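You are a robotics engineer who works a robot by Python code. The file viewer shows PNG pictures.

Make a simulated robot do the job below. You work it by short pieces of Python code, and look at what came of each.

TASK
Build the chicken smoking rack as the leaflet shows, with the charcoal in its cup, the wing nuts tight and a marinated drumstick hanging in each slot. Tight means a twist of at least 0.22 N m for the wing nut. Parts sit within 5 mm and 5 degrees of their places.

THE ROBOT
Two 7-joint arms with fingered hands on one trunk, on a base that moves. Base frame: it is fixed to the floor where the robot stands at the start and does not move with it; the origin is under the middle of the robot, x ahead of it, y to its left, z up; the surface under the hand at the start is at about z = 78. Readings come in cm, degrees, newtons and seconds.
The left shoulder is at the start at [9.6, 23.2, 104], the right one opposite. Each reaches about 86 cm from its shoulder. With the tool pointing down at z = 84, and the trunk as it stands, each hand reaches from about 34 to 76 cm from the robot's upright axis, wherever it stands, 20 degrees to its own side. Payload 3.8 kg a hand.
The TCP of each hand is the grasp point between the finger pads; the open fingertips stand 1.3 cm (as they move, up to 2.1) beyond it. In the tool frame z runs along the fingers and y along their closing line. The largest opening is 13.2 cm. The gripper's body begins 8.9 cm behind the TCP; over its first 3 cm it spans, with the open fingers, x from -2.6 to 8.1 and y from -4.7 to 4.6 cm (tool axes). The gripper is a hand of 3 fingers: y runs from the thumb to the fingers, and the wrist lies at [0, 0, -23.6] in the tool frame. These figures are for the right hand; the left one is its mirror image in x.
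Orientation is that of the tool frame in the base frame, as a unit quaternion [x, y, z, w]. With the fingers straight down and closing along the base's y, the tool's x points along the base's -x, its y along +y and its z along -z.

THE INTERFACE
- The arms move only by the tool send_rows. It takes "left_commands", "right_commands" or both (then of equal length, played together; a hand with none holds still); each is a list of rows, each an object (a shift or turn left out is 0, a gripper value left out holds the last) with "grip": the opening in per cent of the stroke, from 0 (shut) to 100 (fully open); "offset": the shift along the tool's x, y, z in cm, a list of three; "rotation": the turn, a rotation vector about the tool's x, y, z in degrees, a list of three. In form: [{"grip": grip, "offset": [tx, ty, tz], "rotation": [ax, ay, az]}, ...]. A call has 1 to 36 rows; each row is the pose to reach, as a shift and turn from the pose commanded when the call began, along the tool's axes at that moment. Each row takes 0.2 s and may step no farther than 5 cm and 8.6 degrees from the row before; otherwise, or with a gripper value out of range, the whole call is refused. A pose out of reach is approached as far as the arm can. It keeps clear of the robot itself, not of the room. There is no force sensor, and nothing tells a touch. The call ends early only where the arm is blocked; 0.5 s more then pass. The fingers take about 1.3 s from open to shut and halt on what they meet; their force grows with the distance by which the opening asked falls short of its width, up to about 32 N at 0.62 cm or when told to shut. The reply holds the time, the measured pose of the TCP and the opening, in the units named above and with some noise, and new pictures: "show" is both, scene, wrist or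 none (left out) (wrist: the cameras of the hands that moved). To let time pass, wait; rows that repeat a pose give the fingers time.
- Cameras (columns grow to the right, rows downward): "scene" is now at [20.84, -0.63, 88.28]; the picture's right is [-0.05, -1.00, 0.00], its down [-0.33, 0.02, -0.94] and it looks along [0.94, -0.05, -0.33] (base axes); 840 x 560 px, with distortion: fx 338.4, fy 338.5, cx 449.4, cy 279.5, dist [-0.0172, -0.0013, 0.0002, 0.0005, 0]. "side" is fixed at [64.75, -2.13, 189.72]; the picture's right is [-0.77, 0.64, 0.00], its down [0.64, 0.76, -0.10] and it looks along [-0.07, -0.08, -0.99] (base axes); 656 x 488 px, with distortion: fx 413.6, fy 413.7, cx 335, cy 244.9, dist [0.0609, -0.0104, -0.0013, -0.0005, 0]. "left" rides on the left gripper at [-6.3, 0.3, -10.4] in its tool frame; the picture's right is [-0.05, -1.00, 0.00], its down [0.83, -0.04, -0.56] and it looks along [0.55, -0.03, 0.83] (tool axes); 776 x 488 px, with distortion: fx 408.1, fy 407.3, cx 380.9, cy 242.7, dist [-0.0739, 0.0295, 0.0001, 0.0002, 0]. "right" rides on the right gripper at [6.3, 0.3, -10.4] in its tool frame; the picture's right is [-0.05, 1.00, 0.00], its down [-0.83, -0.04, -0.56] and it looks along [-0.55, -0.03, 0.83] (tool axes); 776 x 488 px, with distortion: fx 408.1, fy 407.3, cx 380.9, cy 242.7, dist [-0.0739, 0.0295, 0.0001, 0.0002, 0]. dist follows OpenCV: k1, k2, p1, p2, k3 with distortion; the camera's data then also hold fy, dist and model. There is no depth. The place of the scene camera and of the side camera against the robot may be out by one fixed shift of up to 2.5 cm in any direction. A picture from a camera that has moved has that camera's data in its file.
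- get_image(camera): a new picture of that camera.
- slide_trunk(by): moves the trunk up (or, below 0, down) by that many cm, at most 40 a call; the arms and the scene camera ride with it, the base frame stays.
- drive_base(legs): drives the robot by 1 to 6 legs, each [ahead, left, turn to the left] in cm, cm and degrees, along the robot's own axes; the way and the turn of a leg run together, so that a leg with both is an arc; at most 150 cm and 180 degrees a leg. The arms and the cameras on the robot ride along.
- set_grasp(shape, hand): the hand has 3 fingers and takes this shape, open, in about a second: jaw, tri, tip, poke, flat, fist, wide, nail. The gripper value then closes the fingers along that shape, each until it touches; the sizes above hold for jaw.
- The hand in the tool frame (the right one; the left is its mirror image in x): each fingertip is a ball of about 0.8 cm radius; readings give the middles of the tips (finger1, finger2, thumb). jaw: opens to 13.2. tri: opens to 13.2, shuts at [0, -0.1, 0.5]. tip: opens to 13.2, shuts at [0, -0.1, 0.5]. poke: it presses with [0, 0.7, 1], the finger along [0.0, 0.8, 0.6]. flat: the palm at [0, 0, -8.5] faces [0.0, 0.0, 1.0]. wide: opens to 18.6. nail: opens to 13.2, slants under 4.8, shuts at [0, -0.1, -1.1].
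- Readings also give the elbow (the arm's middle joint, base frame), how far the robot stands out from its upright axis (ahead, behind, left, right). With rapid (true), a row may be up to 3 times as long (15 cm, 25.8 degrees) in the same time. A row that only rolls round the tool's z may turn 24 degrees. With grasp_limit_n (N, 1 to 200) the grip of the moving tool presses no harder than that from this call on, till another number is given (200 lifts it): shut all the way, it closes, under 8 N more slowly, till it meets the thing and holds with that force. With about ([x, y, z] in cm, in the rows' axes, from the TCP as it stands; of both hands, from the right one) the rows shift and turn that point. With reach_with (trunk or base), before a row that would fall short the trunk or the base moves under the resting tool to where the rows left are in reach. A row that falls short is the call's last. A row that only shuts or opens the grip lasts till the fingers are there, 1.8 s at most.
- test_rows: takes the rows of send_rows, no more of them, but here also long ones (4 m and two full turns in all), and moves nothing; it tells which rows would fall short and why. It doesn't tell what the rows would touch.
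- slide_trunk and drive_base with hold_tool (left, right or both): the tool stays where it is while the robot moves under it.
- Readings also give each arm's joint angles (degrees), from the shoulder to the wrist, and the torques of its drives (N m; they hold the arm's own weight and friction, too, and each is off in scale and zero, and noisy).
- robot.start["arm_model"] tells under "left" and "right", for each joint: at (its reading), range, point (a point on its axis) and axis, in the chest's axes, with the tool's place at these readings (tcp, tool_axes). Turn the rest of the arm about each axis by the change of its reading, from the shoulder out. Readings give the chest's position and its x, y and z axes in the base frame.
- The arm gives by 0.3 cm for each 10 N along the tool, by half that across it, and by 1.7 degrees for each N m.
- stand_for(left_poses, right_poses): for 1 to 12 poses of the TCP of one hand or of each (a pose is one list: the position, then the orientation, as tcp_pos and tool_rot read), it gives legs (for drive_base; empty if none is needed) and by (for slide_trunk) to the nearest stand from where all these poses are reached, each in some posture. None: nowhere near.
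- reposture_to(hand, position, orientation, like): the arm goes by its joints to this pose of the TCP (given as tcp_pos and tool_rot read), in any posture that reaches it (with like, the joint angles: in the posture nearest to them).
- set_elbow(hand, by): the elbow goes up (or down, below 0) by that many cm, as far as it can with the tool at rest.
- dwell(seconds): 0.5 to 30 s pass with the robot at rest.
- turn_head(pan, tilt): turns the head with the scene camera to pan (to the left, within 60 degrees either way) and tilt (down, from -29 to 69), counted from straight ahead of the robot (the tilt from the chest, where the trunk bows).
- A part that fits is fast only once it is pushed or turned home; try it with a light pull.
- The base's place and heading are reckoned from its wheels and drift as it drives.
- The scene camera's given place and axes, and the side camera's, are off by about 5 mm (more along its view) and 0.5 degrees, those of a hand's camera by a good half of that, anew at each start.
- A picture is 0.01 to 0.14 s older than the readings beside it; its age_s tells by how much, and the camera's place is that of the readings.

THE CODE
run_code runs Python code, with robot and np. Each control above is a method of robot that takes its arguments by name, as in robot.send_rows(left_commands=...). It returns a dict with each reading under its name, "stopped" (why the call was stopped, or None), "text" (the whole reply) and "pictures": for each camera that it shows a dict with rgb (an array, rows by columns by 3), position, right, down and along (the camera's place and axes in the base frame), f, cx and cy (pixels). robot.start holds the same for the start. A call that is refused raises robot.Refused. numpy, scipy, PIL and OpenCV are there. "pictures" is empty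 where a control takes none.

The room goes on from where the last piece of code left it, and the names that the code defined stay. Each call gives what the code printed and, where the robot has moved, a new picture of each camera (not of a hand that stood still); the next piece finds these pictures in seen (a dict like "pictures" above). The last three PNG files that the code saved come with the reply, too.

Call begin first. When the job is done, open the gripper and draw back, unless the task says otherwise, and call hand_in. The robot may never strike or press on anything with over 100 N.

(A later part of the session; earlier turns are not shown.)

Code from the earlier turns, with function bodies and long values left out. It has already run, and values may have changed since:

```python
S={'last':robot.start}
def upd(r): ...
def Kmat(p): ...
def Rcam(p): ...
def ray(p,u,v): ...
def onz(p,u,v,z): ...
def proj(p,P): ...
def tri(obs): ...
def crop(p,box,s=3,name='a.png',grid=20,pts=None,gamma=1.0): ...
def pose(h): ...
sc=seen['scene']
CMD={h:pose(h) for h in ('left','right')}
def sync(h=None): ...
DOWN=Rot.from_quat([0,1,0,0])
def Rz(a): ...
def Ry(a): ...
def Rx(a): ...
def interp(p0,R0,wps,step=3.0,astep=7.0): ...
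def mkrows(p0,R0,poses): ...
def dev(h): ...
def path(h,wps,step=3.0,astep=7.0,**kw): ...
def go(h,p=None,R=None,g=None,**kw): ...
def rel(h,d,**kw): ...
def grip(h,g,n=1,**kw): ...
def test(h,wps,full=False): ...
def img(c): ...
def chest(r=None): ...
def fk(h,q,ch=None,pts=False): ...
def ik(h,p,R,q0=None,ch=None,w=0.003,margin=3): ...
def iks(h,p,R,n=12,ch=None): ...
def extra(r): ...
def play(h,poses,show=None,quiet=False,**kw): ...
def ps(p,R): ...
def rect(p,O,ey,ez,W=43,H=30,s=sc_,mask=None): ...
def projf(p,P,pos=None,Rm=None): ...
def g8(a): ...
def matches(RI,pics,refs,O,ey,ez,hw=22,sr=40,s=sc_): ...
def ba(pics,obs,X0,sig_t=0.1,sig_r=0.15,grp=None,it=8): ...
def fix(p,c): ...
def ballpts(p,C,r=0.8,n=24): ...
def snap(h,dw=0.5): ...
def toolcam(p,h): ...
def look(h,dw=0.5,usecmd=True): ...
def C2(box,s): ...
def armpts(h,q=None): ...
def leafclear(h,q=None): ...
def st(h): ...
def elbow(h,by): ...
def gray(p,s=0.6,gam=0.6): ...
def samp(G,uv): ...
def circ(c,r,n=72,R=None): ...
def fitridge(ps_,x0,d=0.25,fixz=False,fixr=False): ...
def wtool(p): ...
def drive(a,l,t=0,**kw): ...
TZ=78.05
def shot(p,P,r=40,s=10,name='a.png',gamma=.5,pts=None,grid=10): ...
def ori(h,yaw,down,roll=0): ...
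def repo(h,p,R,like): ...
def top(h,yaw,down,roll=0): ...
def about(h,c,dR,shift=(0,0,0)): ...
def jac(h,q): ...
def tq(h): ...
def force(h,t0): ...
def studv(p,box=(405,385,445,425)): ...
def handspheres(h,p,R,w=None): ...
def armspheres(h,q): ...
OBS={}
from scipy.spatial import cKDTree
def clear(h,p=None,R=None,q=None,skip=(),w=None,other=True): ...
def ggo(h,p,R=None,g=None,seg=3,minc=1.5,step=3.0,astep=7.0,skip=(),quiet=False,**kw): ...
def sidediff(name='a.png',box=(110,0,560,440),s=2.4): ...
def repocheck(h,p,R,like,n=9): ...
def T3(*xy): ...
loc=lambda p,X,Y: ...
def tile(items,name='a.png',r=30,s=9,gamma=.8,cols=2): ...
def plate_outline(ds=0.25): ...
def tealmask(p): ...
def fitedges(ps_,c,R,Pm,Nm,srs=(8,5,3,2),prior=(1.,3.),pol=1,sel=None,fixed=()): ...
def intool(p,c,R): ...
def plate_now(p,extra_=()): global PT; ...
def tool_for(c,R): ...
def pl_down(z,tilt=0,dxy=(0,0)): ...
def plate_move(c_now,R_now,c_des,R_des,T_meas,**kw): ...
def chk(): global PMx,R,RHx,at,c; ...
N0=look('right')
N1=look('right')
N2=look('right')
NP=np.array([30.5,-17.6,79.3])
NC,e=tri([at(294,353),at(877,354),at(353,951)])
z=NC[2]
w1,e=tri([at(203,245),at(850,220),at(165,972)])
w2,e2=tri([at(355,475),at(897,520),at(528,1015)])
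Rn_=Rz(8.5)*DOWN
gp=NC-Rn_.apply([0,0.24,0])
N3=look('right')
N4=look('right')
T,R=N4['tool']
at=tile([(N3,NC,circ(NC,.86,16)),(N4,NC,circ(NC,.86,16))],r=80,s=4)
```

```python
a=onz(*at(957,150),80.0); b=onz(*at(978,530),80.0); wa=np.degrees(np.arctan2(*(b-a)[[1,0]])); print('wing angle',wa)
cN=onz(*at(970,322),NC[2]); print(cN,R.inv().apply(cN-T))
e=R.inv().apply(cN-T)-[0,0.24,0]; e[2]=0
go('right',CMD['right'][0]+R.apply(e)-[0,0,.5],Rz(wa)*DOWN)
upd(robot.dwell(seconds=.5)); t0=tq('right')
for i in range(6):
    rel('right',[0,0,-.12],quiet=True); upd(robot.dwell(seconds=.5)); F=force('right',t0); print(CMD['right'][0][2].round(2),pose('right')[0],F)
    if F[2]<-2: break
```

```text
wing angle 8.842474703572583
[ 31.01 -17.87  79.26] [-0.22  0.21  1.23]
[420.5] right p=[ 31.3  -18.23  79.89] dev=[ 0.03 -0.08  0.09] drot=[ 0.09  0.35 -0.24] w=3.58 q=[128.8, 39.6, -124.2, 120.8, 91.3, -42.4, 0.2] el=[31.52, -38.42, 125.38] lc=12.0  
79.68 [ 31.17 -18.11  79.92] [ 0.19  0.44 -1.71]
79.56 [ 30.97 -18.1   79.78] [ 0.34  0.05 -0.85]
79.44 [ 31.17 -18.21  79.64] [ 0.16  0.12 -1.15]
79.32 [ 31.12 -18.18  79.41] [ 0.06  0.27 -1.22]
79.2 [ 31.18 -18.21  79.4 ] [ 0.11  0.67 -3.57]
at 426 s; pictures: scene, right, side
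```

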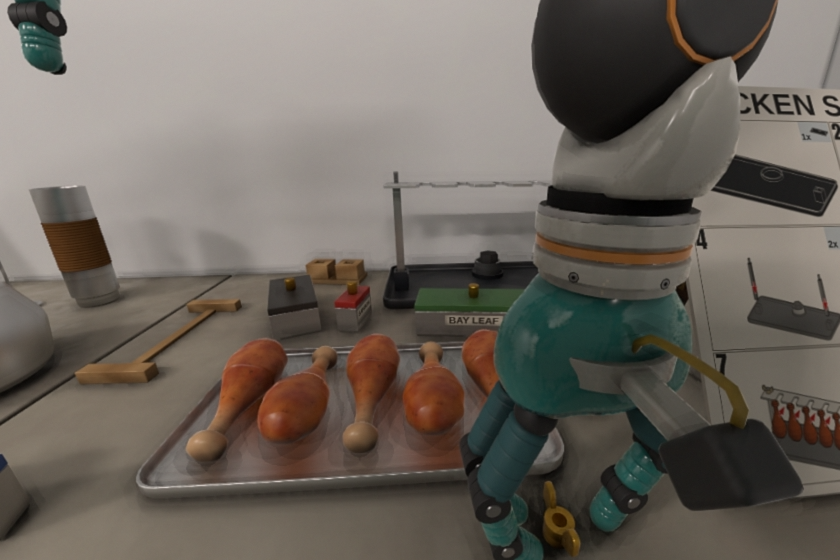

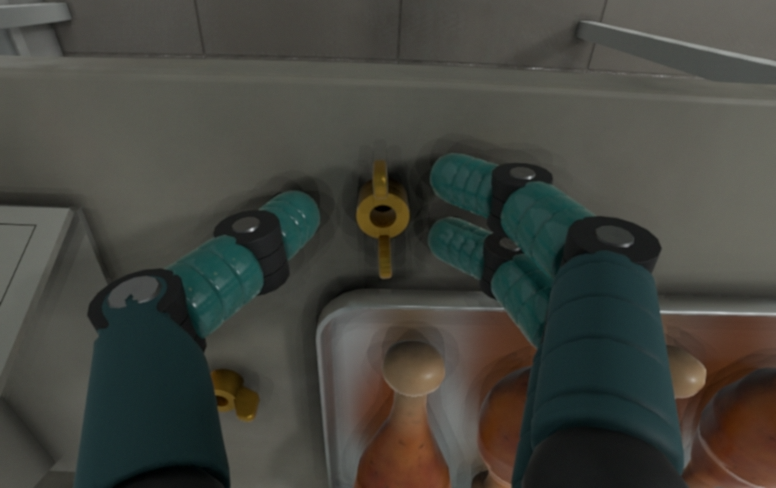

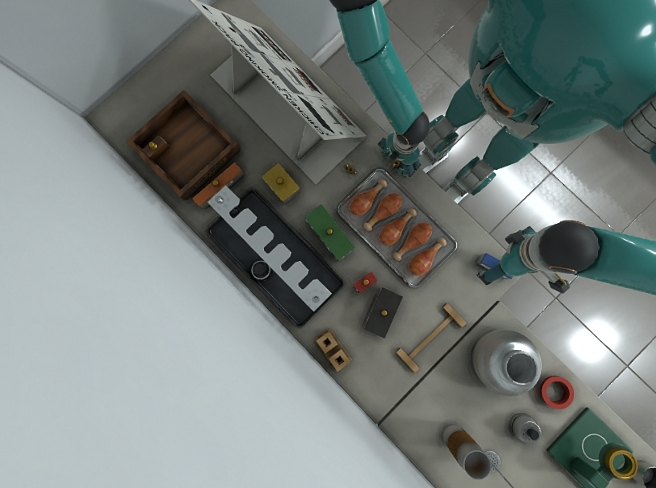

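```python
import inspect
st('right'); print(CMD['right'])
```

```text
[426.1] right p=[ 31.18 -18.21  79.4 ] dev=[-0.09 -0.06  0.2 ] drot=[-0.03  0.34 -0.24] w=3.53 q=[128.2, 39.1, -124.4, 120.4, 90.4, -42.1, 0.8] el=[31.42, -38.45, 125.03] lc=11.9  
(array([ 31.27, -18.15,  79.2 ]), Rotation.from_matrix(array([[-0.99, -0.15,  0.  ],
                            [-0.15,  0.99, -0.  ],
                            [ 0.  , -0.  , -1.  ]])))
at 426 s; pictures: none, as the robot has not moved
```

```python
rel('right',[0,0,0.2])
p=look('right'); 
print(p['tool'][0], p['tips'])
crop(p,(180,100,600,488),2.2,'a.png',gamma=0.8)
t0=tq('right'); print(t0)
```

```text
[426.7] right p=[ 31.14 -18.1   79.53] dev=[-0.13  0.05  0.13] drot=[-0.03  0.34 -0.24] w=3.63 q=[128.4, 39.3, -124.3, 120.6, 90.6, -42.2, 0.7] el=[31.6, -38.61, 125.11] lc=12.0  
[ 31.14 -18.04  79.59] [[ 1.19  2.57  0.46]
 [-1.17  2.63  0.4 ]
 [-0.06 -2.68  0.4 ]]
[15.4   4.    3.95  0.02  0.02  0.03 -0.03]
at 427 s; pictures: scene, side, a.png
```

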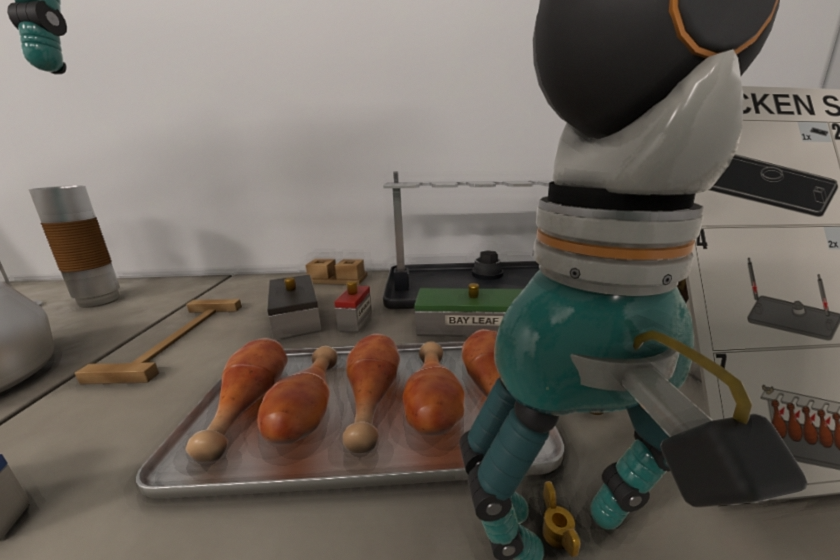

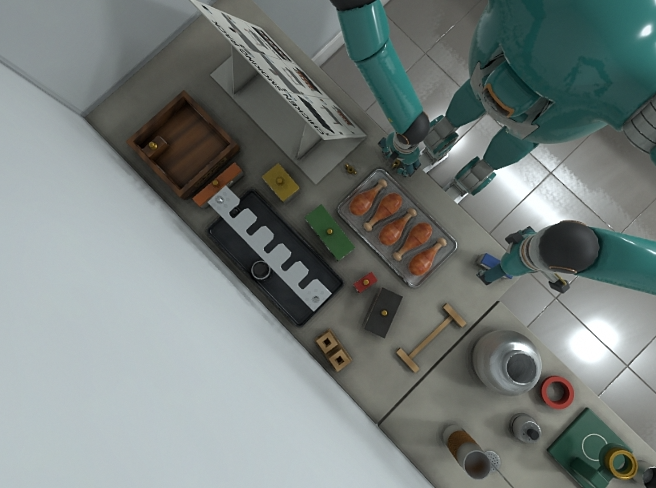

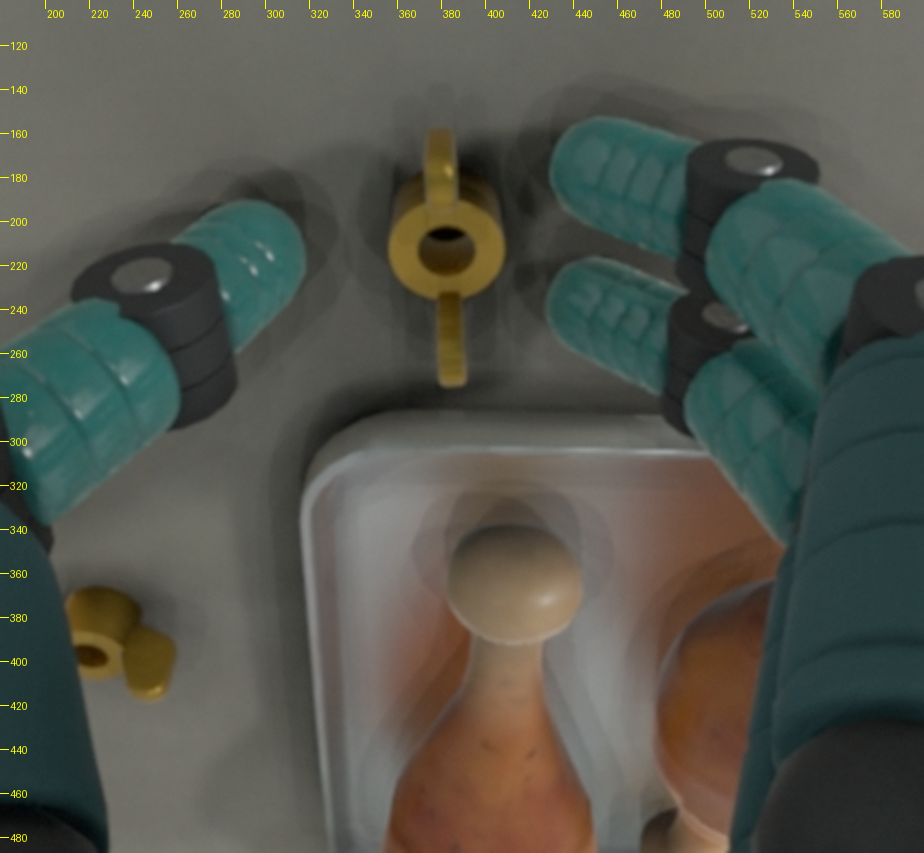

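```python
rel('right',[0,0,-0.08])
grip('right',0,grasp_limit_n=6)
grip('right',0,n=2)
p=look('right'); 
print(p['tool'][0], p['tips'])
crop(p,(260,110,500,330),4,'a.png',gamma=0.8)
print(tq('right'))
```

```text
[427.6] right p=[ 31.11 -18.14  79.56] dev=[-0.16  0.01  0.24] drot=[ 0.09  0.35 -0.24] w=3.65 q=[128.2, 39.3, -124.3, 120.5, 90.4, -42.2, 0.7] el=[31.6, -38.61, 125.11] lc=11.9  
[429.3] right p=[ 31.11 -18.15  79.56] dev=[-0.16  0.    0.24] drot=[ 0.09  0.35 -0.24] w=0.73 q=[128.2, 39.3, -124.3, 120.5, 90.4, -42.2, 0.7] el=[31.6, -38.61, 125.11] lc=11.9  
[429.8] right p=[ 31.11 -18.14  79.55] dev=[-0.16  0.01  0.23] drot=[ 0.09  0.35 -0.24] w=0.73 q=[128.2, 39.3, -124.3, 120.5, 90.4, -42.2, 0.7] el=[31.6, -38.61, 125.11] lc=11.9  
[ 31.1  -18.19  79.58] [[ 1.23  1.25  0.47]
 [-1.15  1.17  0.47]
 [ 0.09 -1.17  0.36]]
[15.47  3.84  3.99  0.09  0.03  0.04 -0.01]
at 430 s; pictures: scene, right, side, a.png
```

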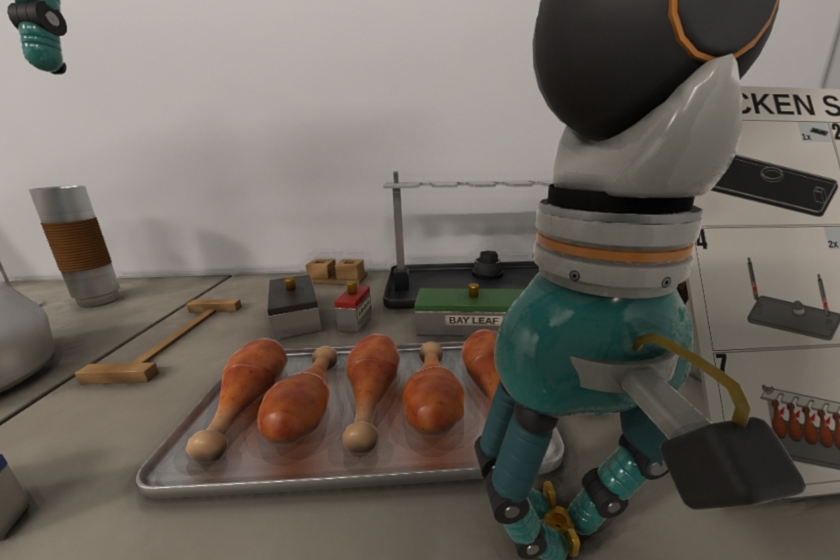

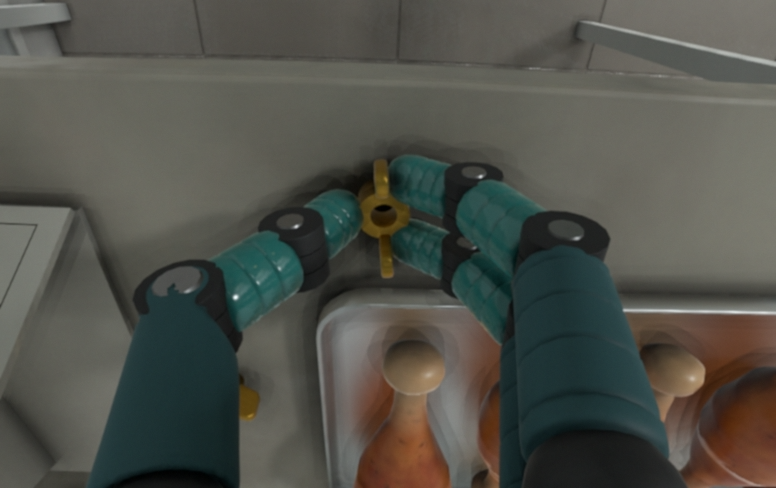

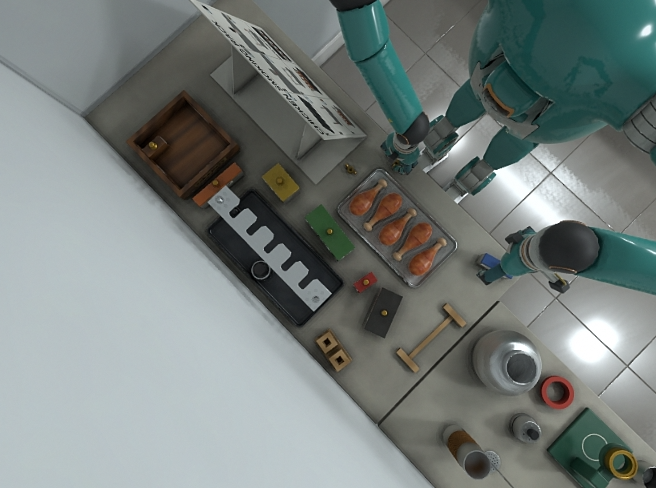

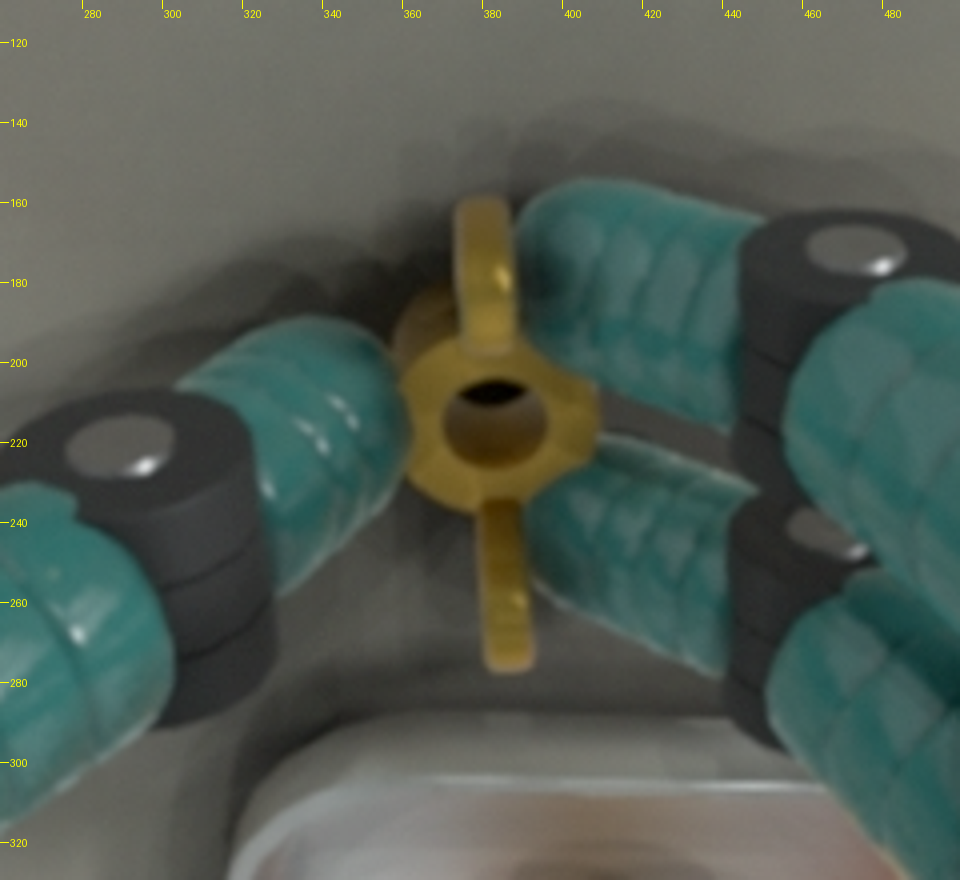

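```python
pnut0=p
grip('right',0,n=2,grasp_limit_n=10)
rel('right',[0,0,3],step=0.6)
p=look('right'); 
print(p['tool'][0], p['tips'])
crop(p,(260,110,500,330),4,'a.png',gamma=0.8)
print(tq('right'))
pnut1=p
```

```text
[431.1] right p=[ 31.11 -18.14  79.56] dev=[-0.16  0.01  0.24] drot=[ 0.09  0.35 -0.24] w=0.57 q=[128.2, 39.3, -124.3, 120.5, 90.4, -42.2, 0.7] el=[31.6, -38.61, 125.11] lc=11.9  
[432.4] right p=[ 31.14 -18.16  82.58] dev=[-0.13 -0.01  0.26] drot=[-0.03  0.34 -0.24] w=0.62 q=[134.3, 42.0, -123.7, 123.1, 96.4, -43.4, -2.4] el=[30.84, -39.14, 127.5] lc=13.0  
[ 31.17 -18.17  82.5 ] [[ 1.18  1.07  0.51]
 [-1.23  1.1   0.45]
 [ 0.09 -1.17  0.36]]
[14.64  3.15  4.02 -0.38  0.02  0.05 -0.02]
at 433 s; pictures: scene, right, side, a.png
```

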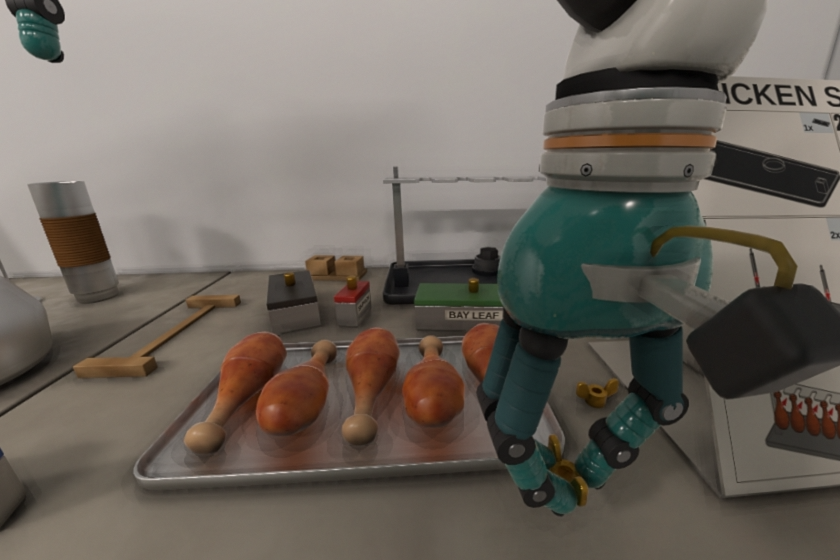

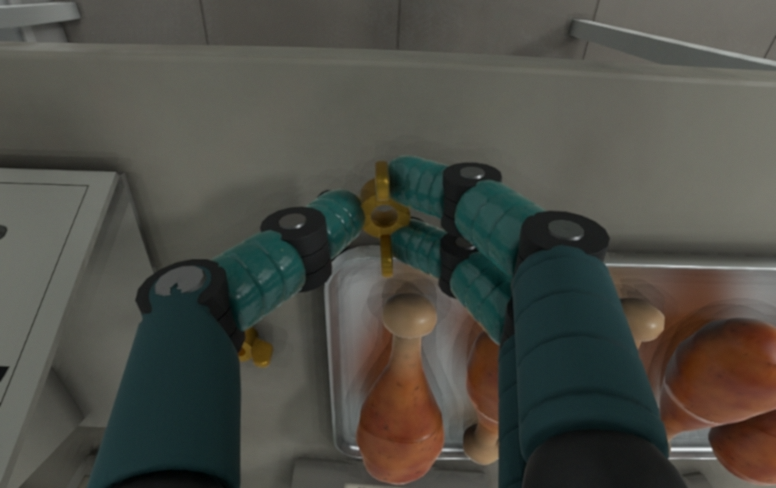

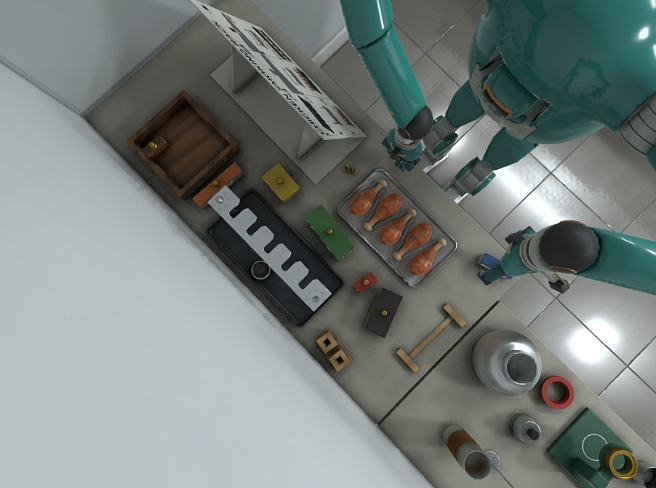

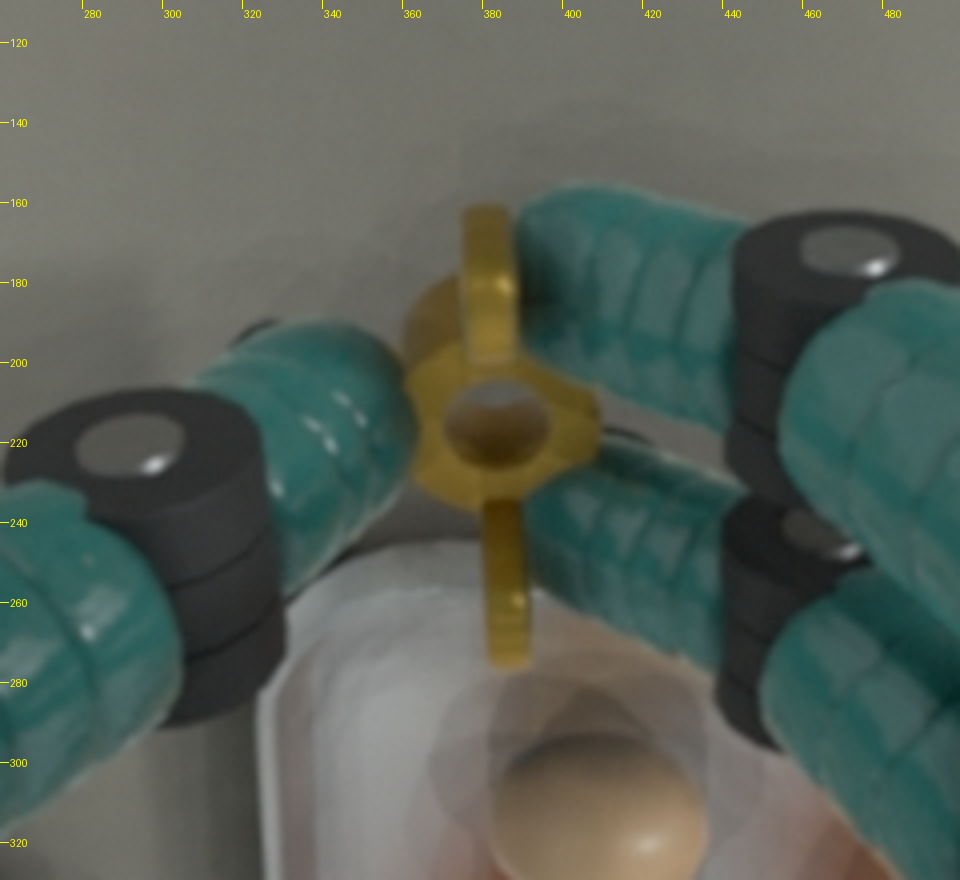

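```python
ggo('right',np.array([31.3,-14,90.]),None,skip=('clutter',))
ggo('right',np.array([31.3,-12,99.]),None,skip=('clutter',))
ps=look('scene'); print(ps['position'])
u,v=proj(ps,pose('right')[0])
crop(ps,(u-70,v-60,u+70,v+60),7,'a.png',gamma=0.8)
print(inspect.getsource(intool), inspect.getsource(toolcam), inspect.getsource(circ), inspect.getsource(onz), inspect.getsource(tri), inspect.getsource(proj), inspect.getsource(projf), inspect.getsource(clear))
```

```text
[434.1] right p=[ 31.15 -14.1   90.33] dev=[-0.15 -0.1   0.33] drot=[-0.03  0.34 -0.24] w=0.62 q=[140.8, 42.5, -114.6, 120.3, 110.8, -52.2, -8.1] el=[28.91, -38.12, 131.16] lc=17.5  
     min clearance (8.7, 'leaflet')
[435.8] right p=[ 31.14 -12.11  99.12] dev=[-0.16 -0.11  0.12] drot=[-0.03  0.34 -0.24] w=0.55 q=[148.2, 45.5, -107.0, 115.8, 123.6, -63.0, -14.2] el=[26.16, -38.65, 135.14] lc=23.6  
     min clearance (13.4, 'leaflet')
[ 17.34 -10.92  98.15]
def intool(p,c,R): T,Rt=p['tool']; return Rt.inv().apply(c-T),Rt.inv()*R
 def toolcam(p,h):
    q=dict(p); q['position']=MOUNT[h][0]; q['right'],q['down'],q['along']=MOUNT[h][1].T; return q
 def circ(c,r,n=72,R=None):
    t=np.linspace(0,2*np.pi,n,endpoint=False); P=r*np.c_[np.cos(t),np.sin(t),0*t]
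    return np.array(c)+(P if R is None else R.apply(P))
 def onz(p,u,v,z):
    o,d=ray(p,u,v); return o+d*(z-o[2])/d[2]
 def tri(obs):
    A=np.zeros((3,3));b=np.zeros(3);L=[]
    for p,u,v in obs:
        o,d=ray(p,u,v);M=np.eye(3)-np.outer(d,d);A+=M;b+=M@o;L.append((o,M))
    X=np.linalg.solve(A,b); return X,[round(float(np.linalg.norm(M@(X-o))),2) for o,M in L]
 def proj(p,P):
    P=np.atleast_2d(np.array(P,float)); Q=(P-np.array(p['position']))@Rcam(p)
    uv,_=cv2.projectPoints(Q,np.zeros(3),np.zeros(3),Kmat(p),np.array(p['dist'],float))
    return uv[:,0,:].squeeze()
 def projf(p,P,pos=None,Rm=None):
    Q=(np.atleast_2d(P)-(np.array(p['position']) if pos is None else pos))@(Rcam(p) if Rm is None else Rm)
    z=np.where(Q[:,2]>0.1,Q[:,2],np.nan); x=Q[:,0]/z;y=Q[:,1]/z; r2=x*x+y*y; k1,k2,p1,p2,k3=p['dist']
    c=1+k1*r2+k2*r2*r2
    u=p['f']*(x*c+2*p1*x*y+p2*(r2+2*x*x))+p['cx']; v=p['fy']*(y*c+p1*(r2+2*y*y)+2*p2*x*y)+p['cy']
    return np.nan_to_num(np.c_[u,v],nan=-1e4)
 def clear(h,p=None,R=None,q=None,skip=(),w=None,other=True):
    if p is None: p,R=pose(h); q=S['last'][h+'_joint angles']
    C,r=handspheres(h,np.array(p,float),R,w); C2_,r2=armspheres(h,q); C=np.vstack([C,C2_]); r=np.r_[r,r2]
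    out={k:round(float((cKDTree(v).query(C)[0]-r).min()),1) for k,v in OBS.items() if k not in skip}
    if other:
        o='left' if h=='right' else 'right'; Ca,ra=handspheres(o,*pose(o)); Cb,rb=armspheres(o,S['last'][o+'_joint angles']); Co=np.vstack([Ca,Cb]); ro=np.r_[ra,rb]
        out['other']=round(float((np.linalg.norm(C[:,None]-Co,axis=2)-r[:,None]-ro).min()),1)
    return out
at 436 s; pictures: scene, right, side, a.png
```

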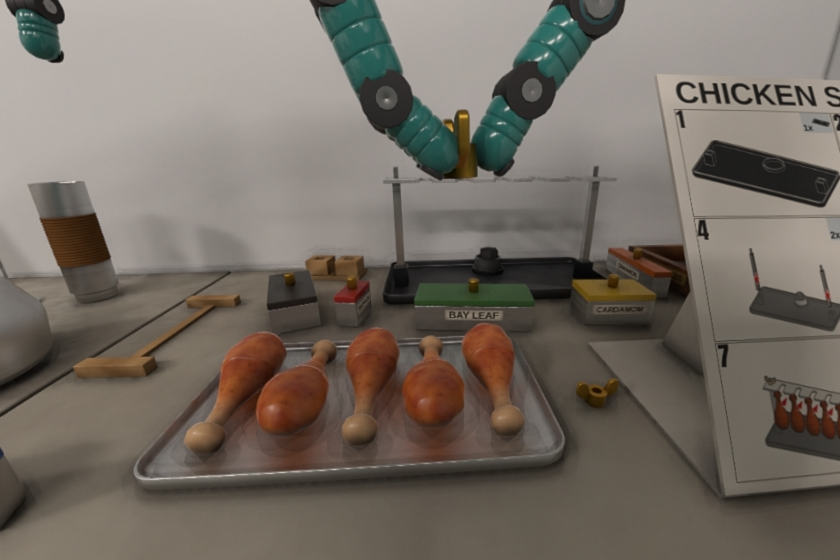

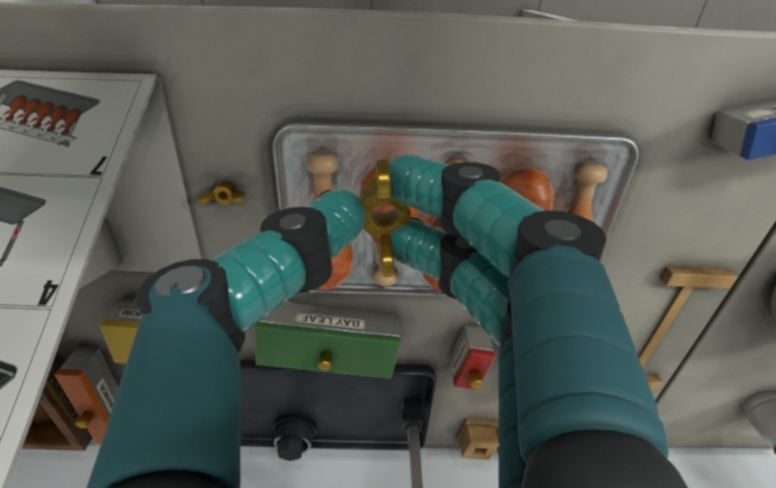

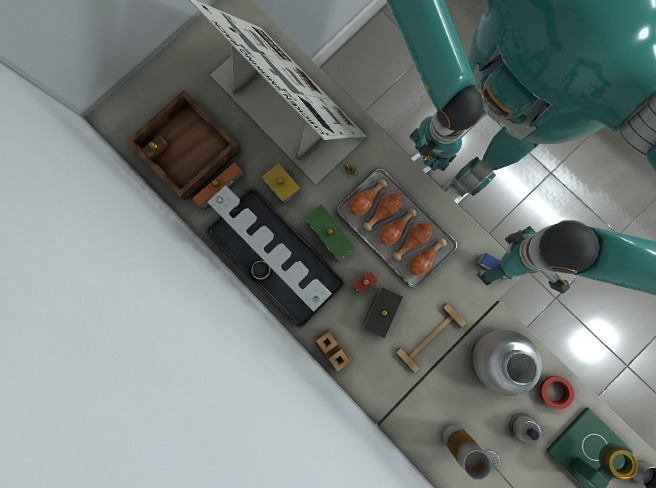

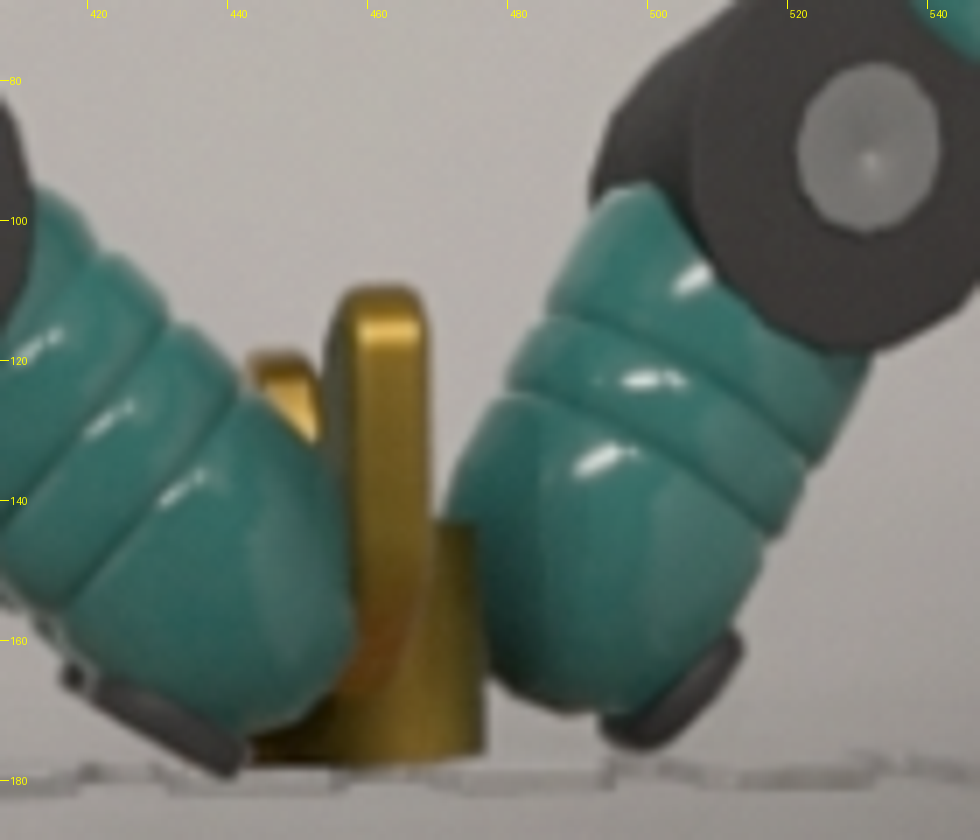

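```python
psA=ps; TA=pose('right')
p=look('right'); pnut2=p
print(S['last']['right_joint angles'], robot.start['arm_model']['right'])
Rn=Rz(-85)*DOWN
ggo('right',np.array([31.3,-12,99.]),Rn,skip=('clutter',))
ps=look('scene'); print(ps['position']); psB=ps; TB=pose('right')
u,v=proj(ps,pose('right')[0])
crop(ps,(u-70,v-60,u+70,v+60),7,'a.png',gamma=0.8)
```

```text
[148.1, 45.5, -107.0, 115.8, 123.6, -62.9, -14.2] {'at': [132.12, 85.46, -52.67, 116.85, 127.34, -115.17, -16.5], 'range': [[-66.0, 170.0], [-23.0, 147.0], [-147.0, 147.0], [2.0, 144.0], [-164.0, 164.0], [-115.0, 115.0], [-172.0, 172.0]], 'point': [[2.0, -17.39, 0.0], [3.51, -23.28, 3.26], [6.17, -31.16, 8.21], [12.78, -47.87, 22.17], [13.72, -41.01, 29.34], [13.75, -23.44, 39.4], [16.58, -23.44, 34.68]], 'axis': [[0.0, -0.9553, 0.2955], [0.6707, -0.2192, -0.7086], [0.2746, -0.8141, 0.5118], [-0.9511, -0.1519, 0.2688], [0.0019, 0.8678, 0.4969], [0.8224, -0.2841, 0.493], [0.5142, -0.0001, -0.8577]], 'slides': [False, False, False, False, False, False, False], 'tcp': [25.91, -23.45, 19.12], 'tool_axes': [[-0.8577, 0.0, -0.5142], [0.0, 1.0, -0.0001], [0.5142, -0.0001, -0.8577]]}
[441.6] right p=[ 31.18 -11.91  99.11] dev=[-0.12  0.09  0.11] drot=[ 0.16  0.01 -0.06] w=0.56 q=[152.0, 43.9, -112.2, 115.6, 127.0, -58.8, 76.4] el=[25.02, -37.89, 136.21] lc=24.0  
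     min clearance (13.6, 'other')
[ 17.35 -10.93  98.29]
at 442 s; pictures: scene, right, side, a.png
```

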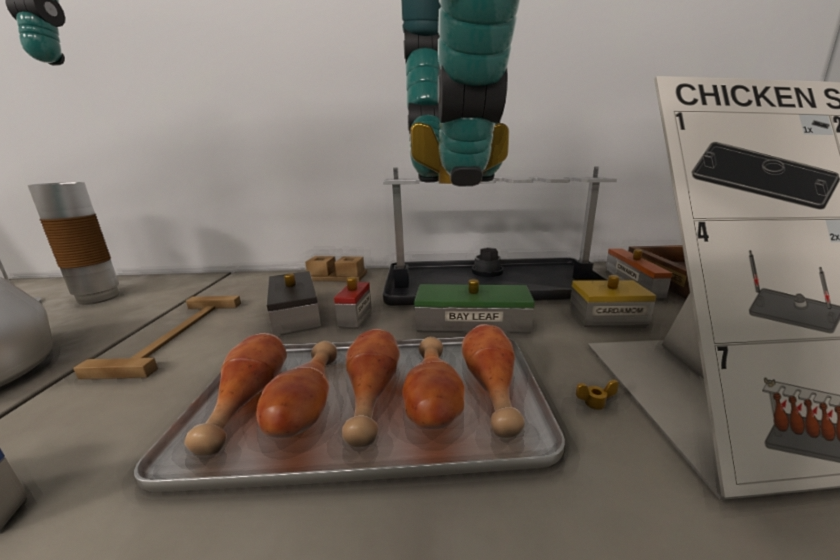

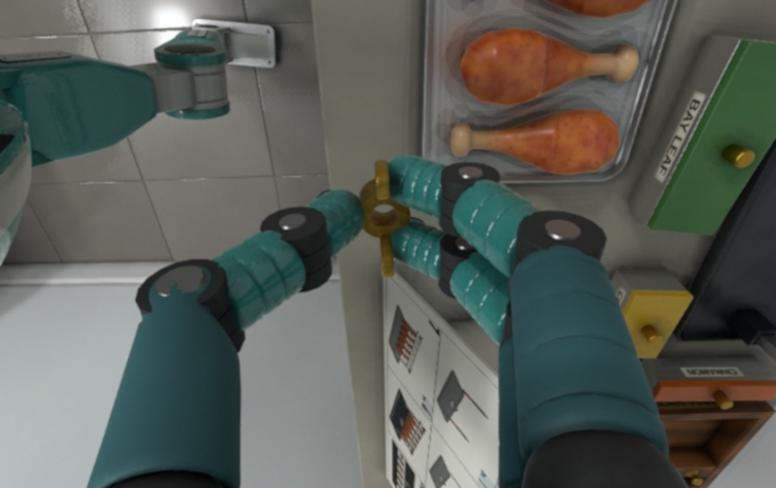

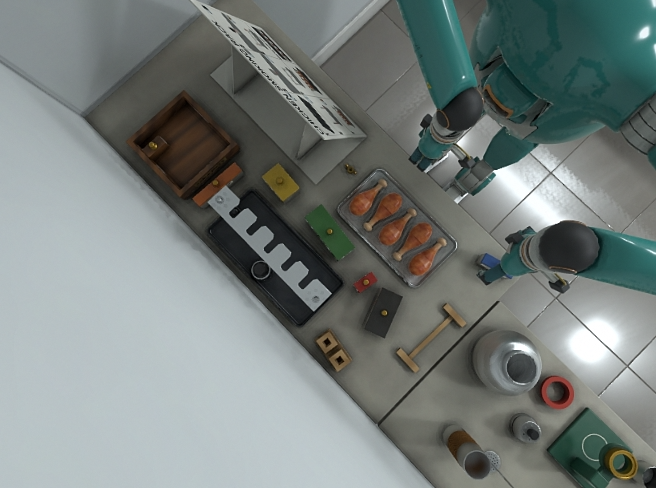

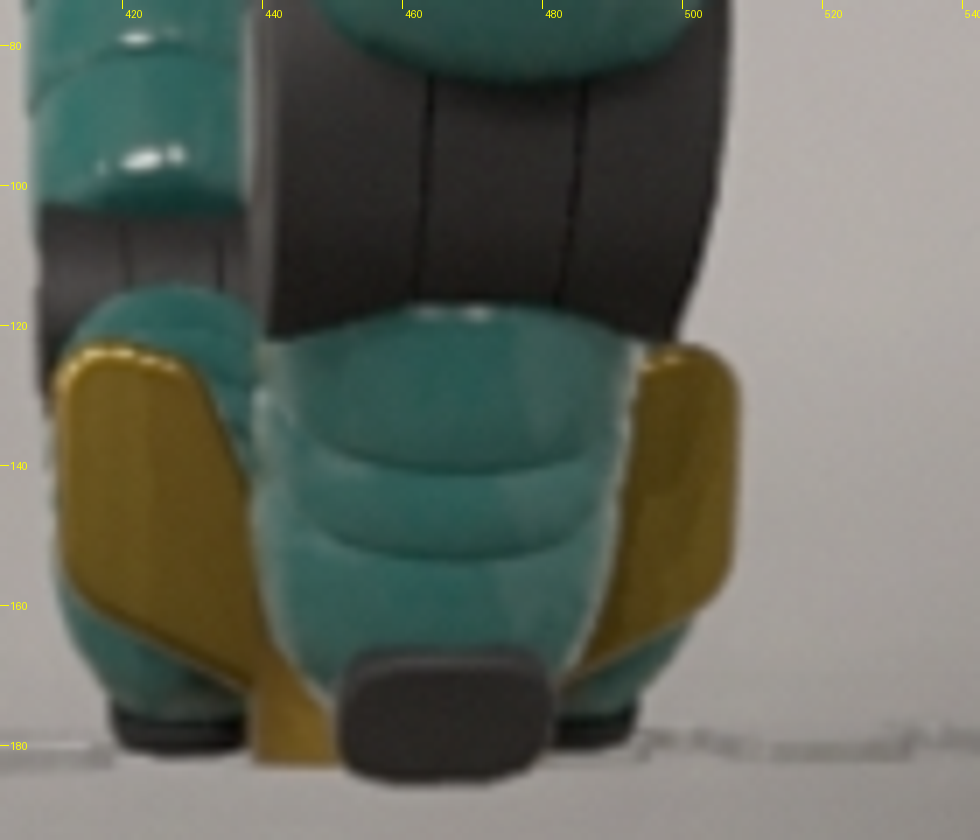

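```python
ggo('right',np.array([33,-14,108.]),Rz(0)*DOWN,skip=('clutter',))
st('left'); print(clear('right'),clear('left'))
for b in [5,10,14,18.4]:
    C,r=handspheres('right',*pose('right')); C2_,r2=armspheres('right',S['last']['right_joint angles']); C=np.vstack([C,C2_])+[b,-1.6*b/18.4,0]; r=np.r_[r,r2]
    print(b,{k:round(float((cKDTree(v).query(C)[0]-r).min()),1) for k,v in OBS.items()})
```

```text
[446.7] right p=[ 32.92 -14.09 108.18] dev=[-0.08 -0.09  0.18] drot=[0.11 0.23 0.23] w=0.56 q=[144.0, 52.7, -91.3, 108.2, 125.5, -82.7, -9.6] el=[25.78, -42.92, 134.03] lc=27.7  
     min clearance (13.8, 'other')
[446.7] left p=[ 36.96  13.78 105.95] dev=[-0.05  0.04  0.11] drot=[0.16 0.16 0.  ] w=7.28 q=[138.1, 84.8, -98.4, 114.7, -63.0, 88.8, 55.2] el=[17.56, 36.5, 128.68] lc=45.0  
{'leaflet': 17.7, 'wall': 43.6, 'jug': 45.4, 'tumbler': 59.9, 'clutter': 23.6, 'postR': 44.0, 'postL': 37.6, 'plate': 34.8, 'other': 17.9} {'leaflet': 39.9, 'wall': 36.5, 'jug': 21.1, 'tumbler': 34.8, 'clutter': 21.2, 'postR': 56.8, 'postL': 33.3, 'plate': 30.7, 'other': 17.9}
5 {'leaflet': 14.0, 'wall': 38.6, 'jug': 45.4, 'tumbler': 57.9, 'clutter': 23.4, 'postR': 39.5, 'postL': 33.2, 'plate': 30.2}
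10 {'leaflet': 11.1, 'wall': 33.7, 'jug': 45.7, 'tumbler': 56.3, 'clutter': 23.4, 'postR': 35.1, 'postL': 28.8, 'plate': 25.7}
14 {'leaflet': 10.0, 'wall': 29.7, 'jug': 46.2, 'tumbler': 55.4, 'clutter': 23.4, 'postR': 31.8, 'postL': 25.6, 'plate': 22.2}
18.4 {'leaflet': 10.3, 'wall': 25.3, 'jug': 47.1, 'tumbler': 54.6, 'clutter': 23.4, 'postR': 28.3, 'postL': 22.3, 'plate': 18.7}
at 447 s; pictures: scene, right, side
```

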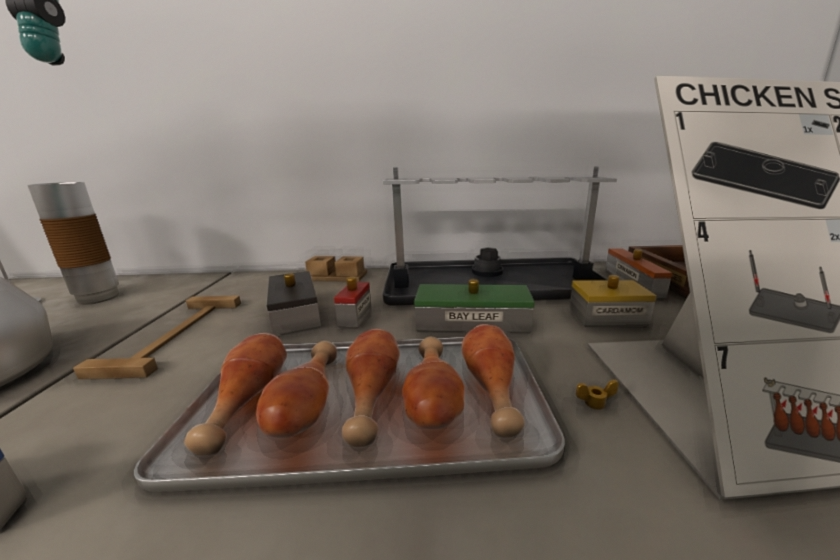

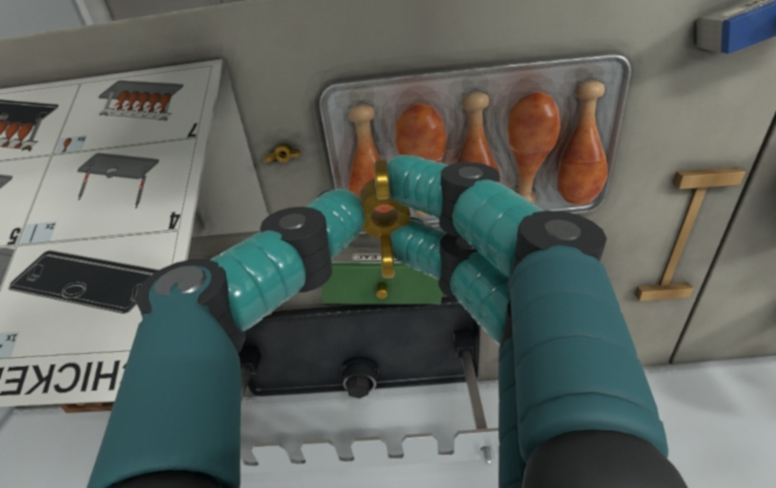

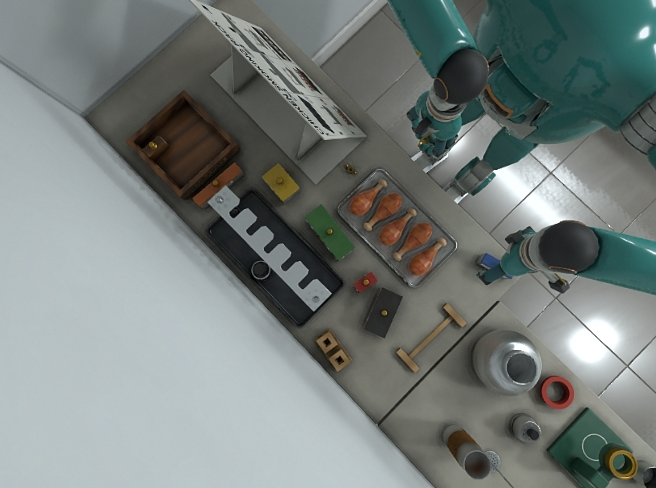

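```python
drive(0,-1.7); drive(18.2,0)
st('right'); st('left')
for yaw in [90,45,0,-45,-90]:
    P=np.array([72.36,-34.6,97.0]); R=Rz(yaw)*DOWN
    q,e=ik('right',P,R,None,margin=0.5); print(yaw,np.round(q),e,clear('right',P,R,q))
```

```text
base [-5.29, -12.45, -0.1] None {}
base [12.53, -12.36, -0.2] None {}
[450.2] right p=[ 50.78 -15.83 108.25] dev=[0. 0. 0.] drot=[0. 0. 0.] w=0.56 q=[144.0, 52.7, -91.3, 108.2, 125.5, -82.6, -9.5] el=[43.71, -44.49, 133.89] lc=19.1  
[450.2] left p=[ 54.83  12.02 105.93] dev=[0. 0. 0.] drot=[0. 0. 0.] w=7.29 q=[138.1, 84.8, -98.4, 114.7, -63.0, 88.8, 55.2] el=[35.55, 34.79, 128.98] lc=41.6  
90 [ 119.   58.  -94.   73.  109.  -84. -143.] 0.006409933697612997 {'leaflet': 12.1, 'wall': 6.3, 'jug': 67.0, 'tumbler': 70.4, 'clutter': 13.6, 'postR': 0.3, 'postL': 28.3, 'plate': 0.7, 'other': 35.0}
45 [121.  58. -97.  73. 111. -83. -98.] 0.004699229873142329 {'leaflet': 12.6, 'wall': 6.3, 'jug': 66.0, 'tumbler': 70.7, 'clutter': 13.4, 'postR': 0.3, 'postL': 26.6, 'plate': 0.3, 'other': 35.0}
0 [ 123.   58. -101.   73.  113.  -81.  -54.] 0.0030278540272653137 {'leaflet': 13.3, 'wall': 5.6, 'jug': 66.0, 'tumbler': 70.6, 'clutter': 13.6, 'postR': 0.3, 'postL': 26.5, 'plate': 0.4, 'other': 35.0}
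-45 [ 125.   57. -106.   73.  116.  -79.  -10.] 0.0015558707121830705 {'leaflet': 14.0, 'wall': 6.3, 'jug': 63.9, 'tumbler': 67.7, 'clutter': 13.9, 'postR': 0.3, 'postL': 25.5, 'plate': 0.3, 'other': 35.0}
-90 [ 128.   56. -112.   73.  120.  -76.   34.] 0.0013943314560697993 {'leaflet': 14.9, 'wall': 6.3, 'jug': 64.3, 'tumbler': 66.2, 'clutter': 13.7, 'postR': 0.3, 'postL': 24.0, 'plate': 0.6, 'other': 35.0}
at 450 s; pictures: scene, right, left, side
```

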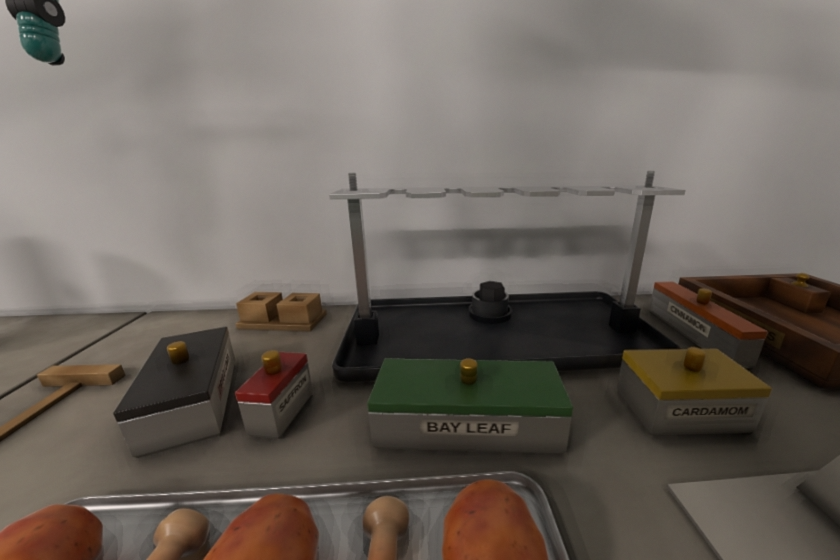

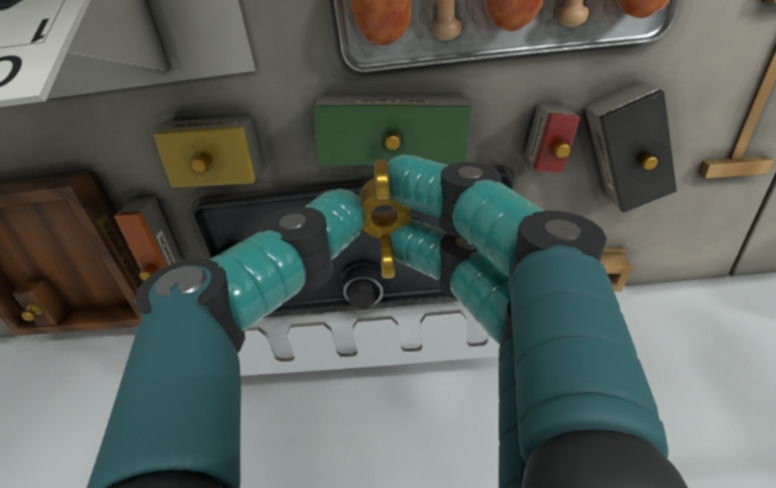

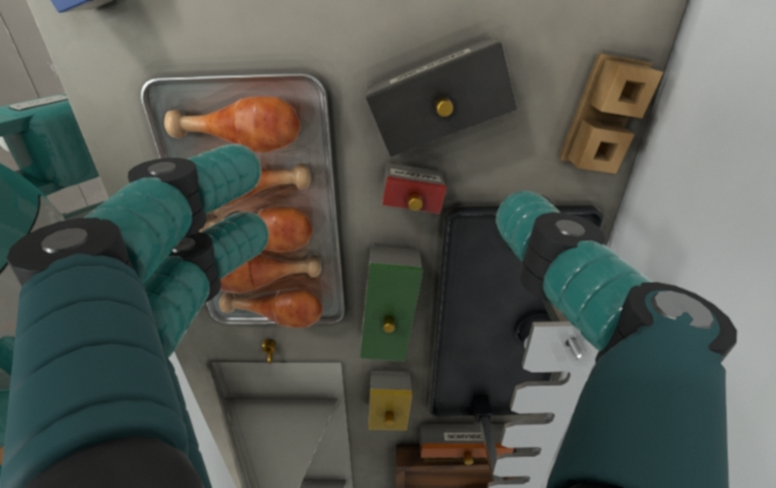

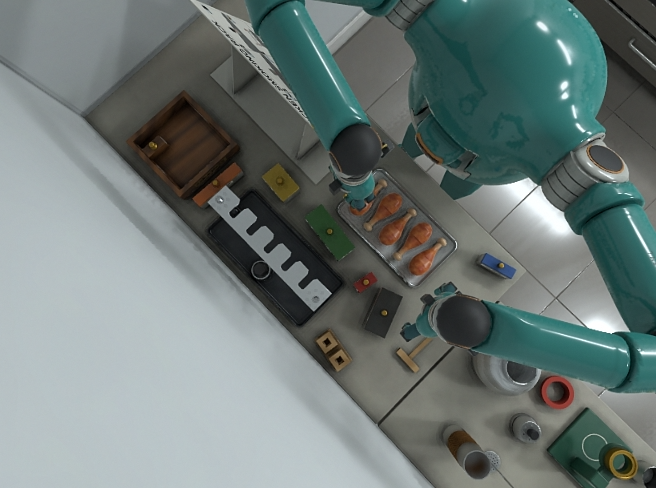

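```python
ggo('right',np.array([66,-28,105.]),Rz(0)*DOWN,skip=('clutter',))
SR=np.array([72.36,-34.6,97.15]); views=[]
for yaw in [-80,0,80]:
    R=Rz(yaw)*DOWN
    ggo('right',SR+R.apply([-2.8,0,-3.5]),R,skip=('clutter',),quiet=True)
    st('right'); views.append(look('right',1.0))
at=tile([(v,SR,np.vstack([circ(SR,0.3,8),circ(SR-[0,0,1.8],0.42,8)])) for v in views],'a.png',r=40,s=6)
at=tile([(v,SR) for v in views],'b.png',r=40,s=6)
```

```text
[453.1] right p=[ 66.08 -27.99 104.91] dev=[ 0.08  0.01 -0.09] drot=[0.11 0.23 0.23] w=0.56 q=[132.3, 59.2, -96.5, 85.8, 116.7, -87.6, -39.4] el=[45.24, -49.44, 128.46] lc=15.7  
     min clearance (8.4, 'plate')
[457.2] right p=[ 72.7  -37.36 100.62] dev=[-0.15 -0.   -0.03] drot=[ 0.09 -0.07 -0.18] w=0.56 q=[126.5, 58.8, -105.6, 68.6, 117.7, -83.2, 20.4] el=[45.82, -49.69, 126.55] lc=14.2  
[462.3] right p=[ 75.2  -34.54 100.76] dev=[0.04 0.06 0.11] drot=[-0.11  0.   -0.11] w=0.58 q=[122.9, 52.3, -98.1, 59.4, 113.8, -87.7, -60.1] el=[48.0, -46.99, 124.66] lc=12.1  
[467.4] right p=[ 72.82 -31.74 100.75] dev=[-0.03  0.1   0.1 ] drot=[-0.19 -0.31  0.34] w=0.58 q=[119.5, 53.9, -89.2, 68.3, 107.9, -89.7, -131.5] el=[47.86, -48.18, 123.32] lc=11.5
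at 468 s; pictures: scene, right, side, a.png, b.png
```

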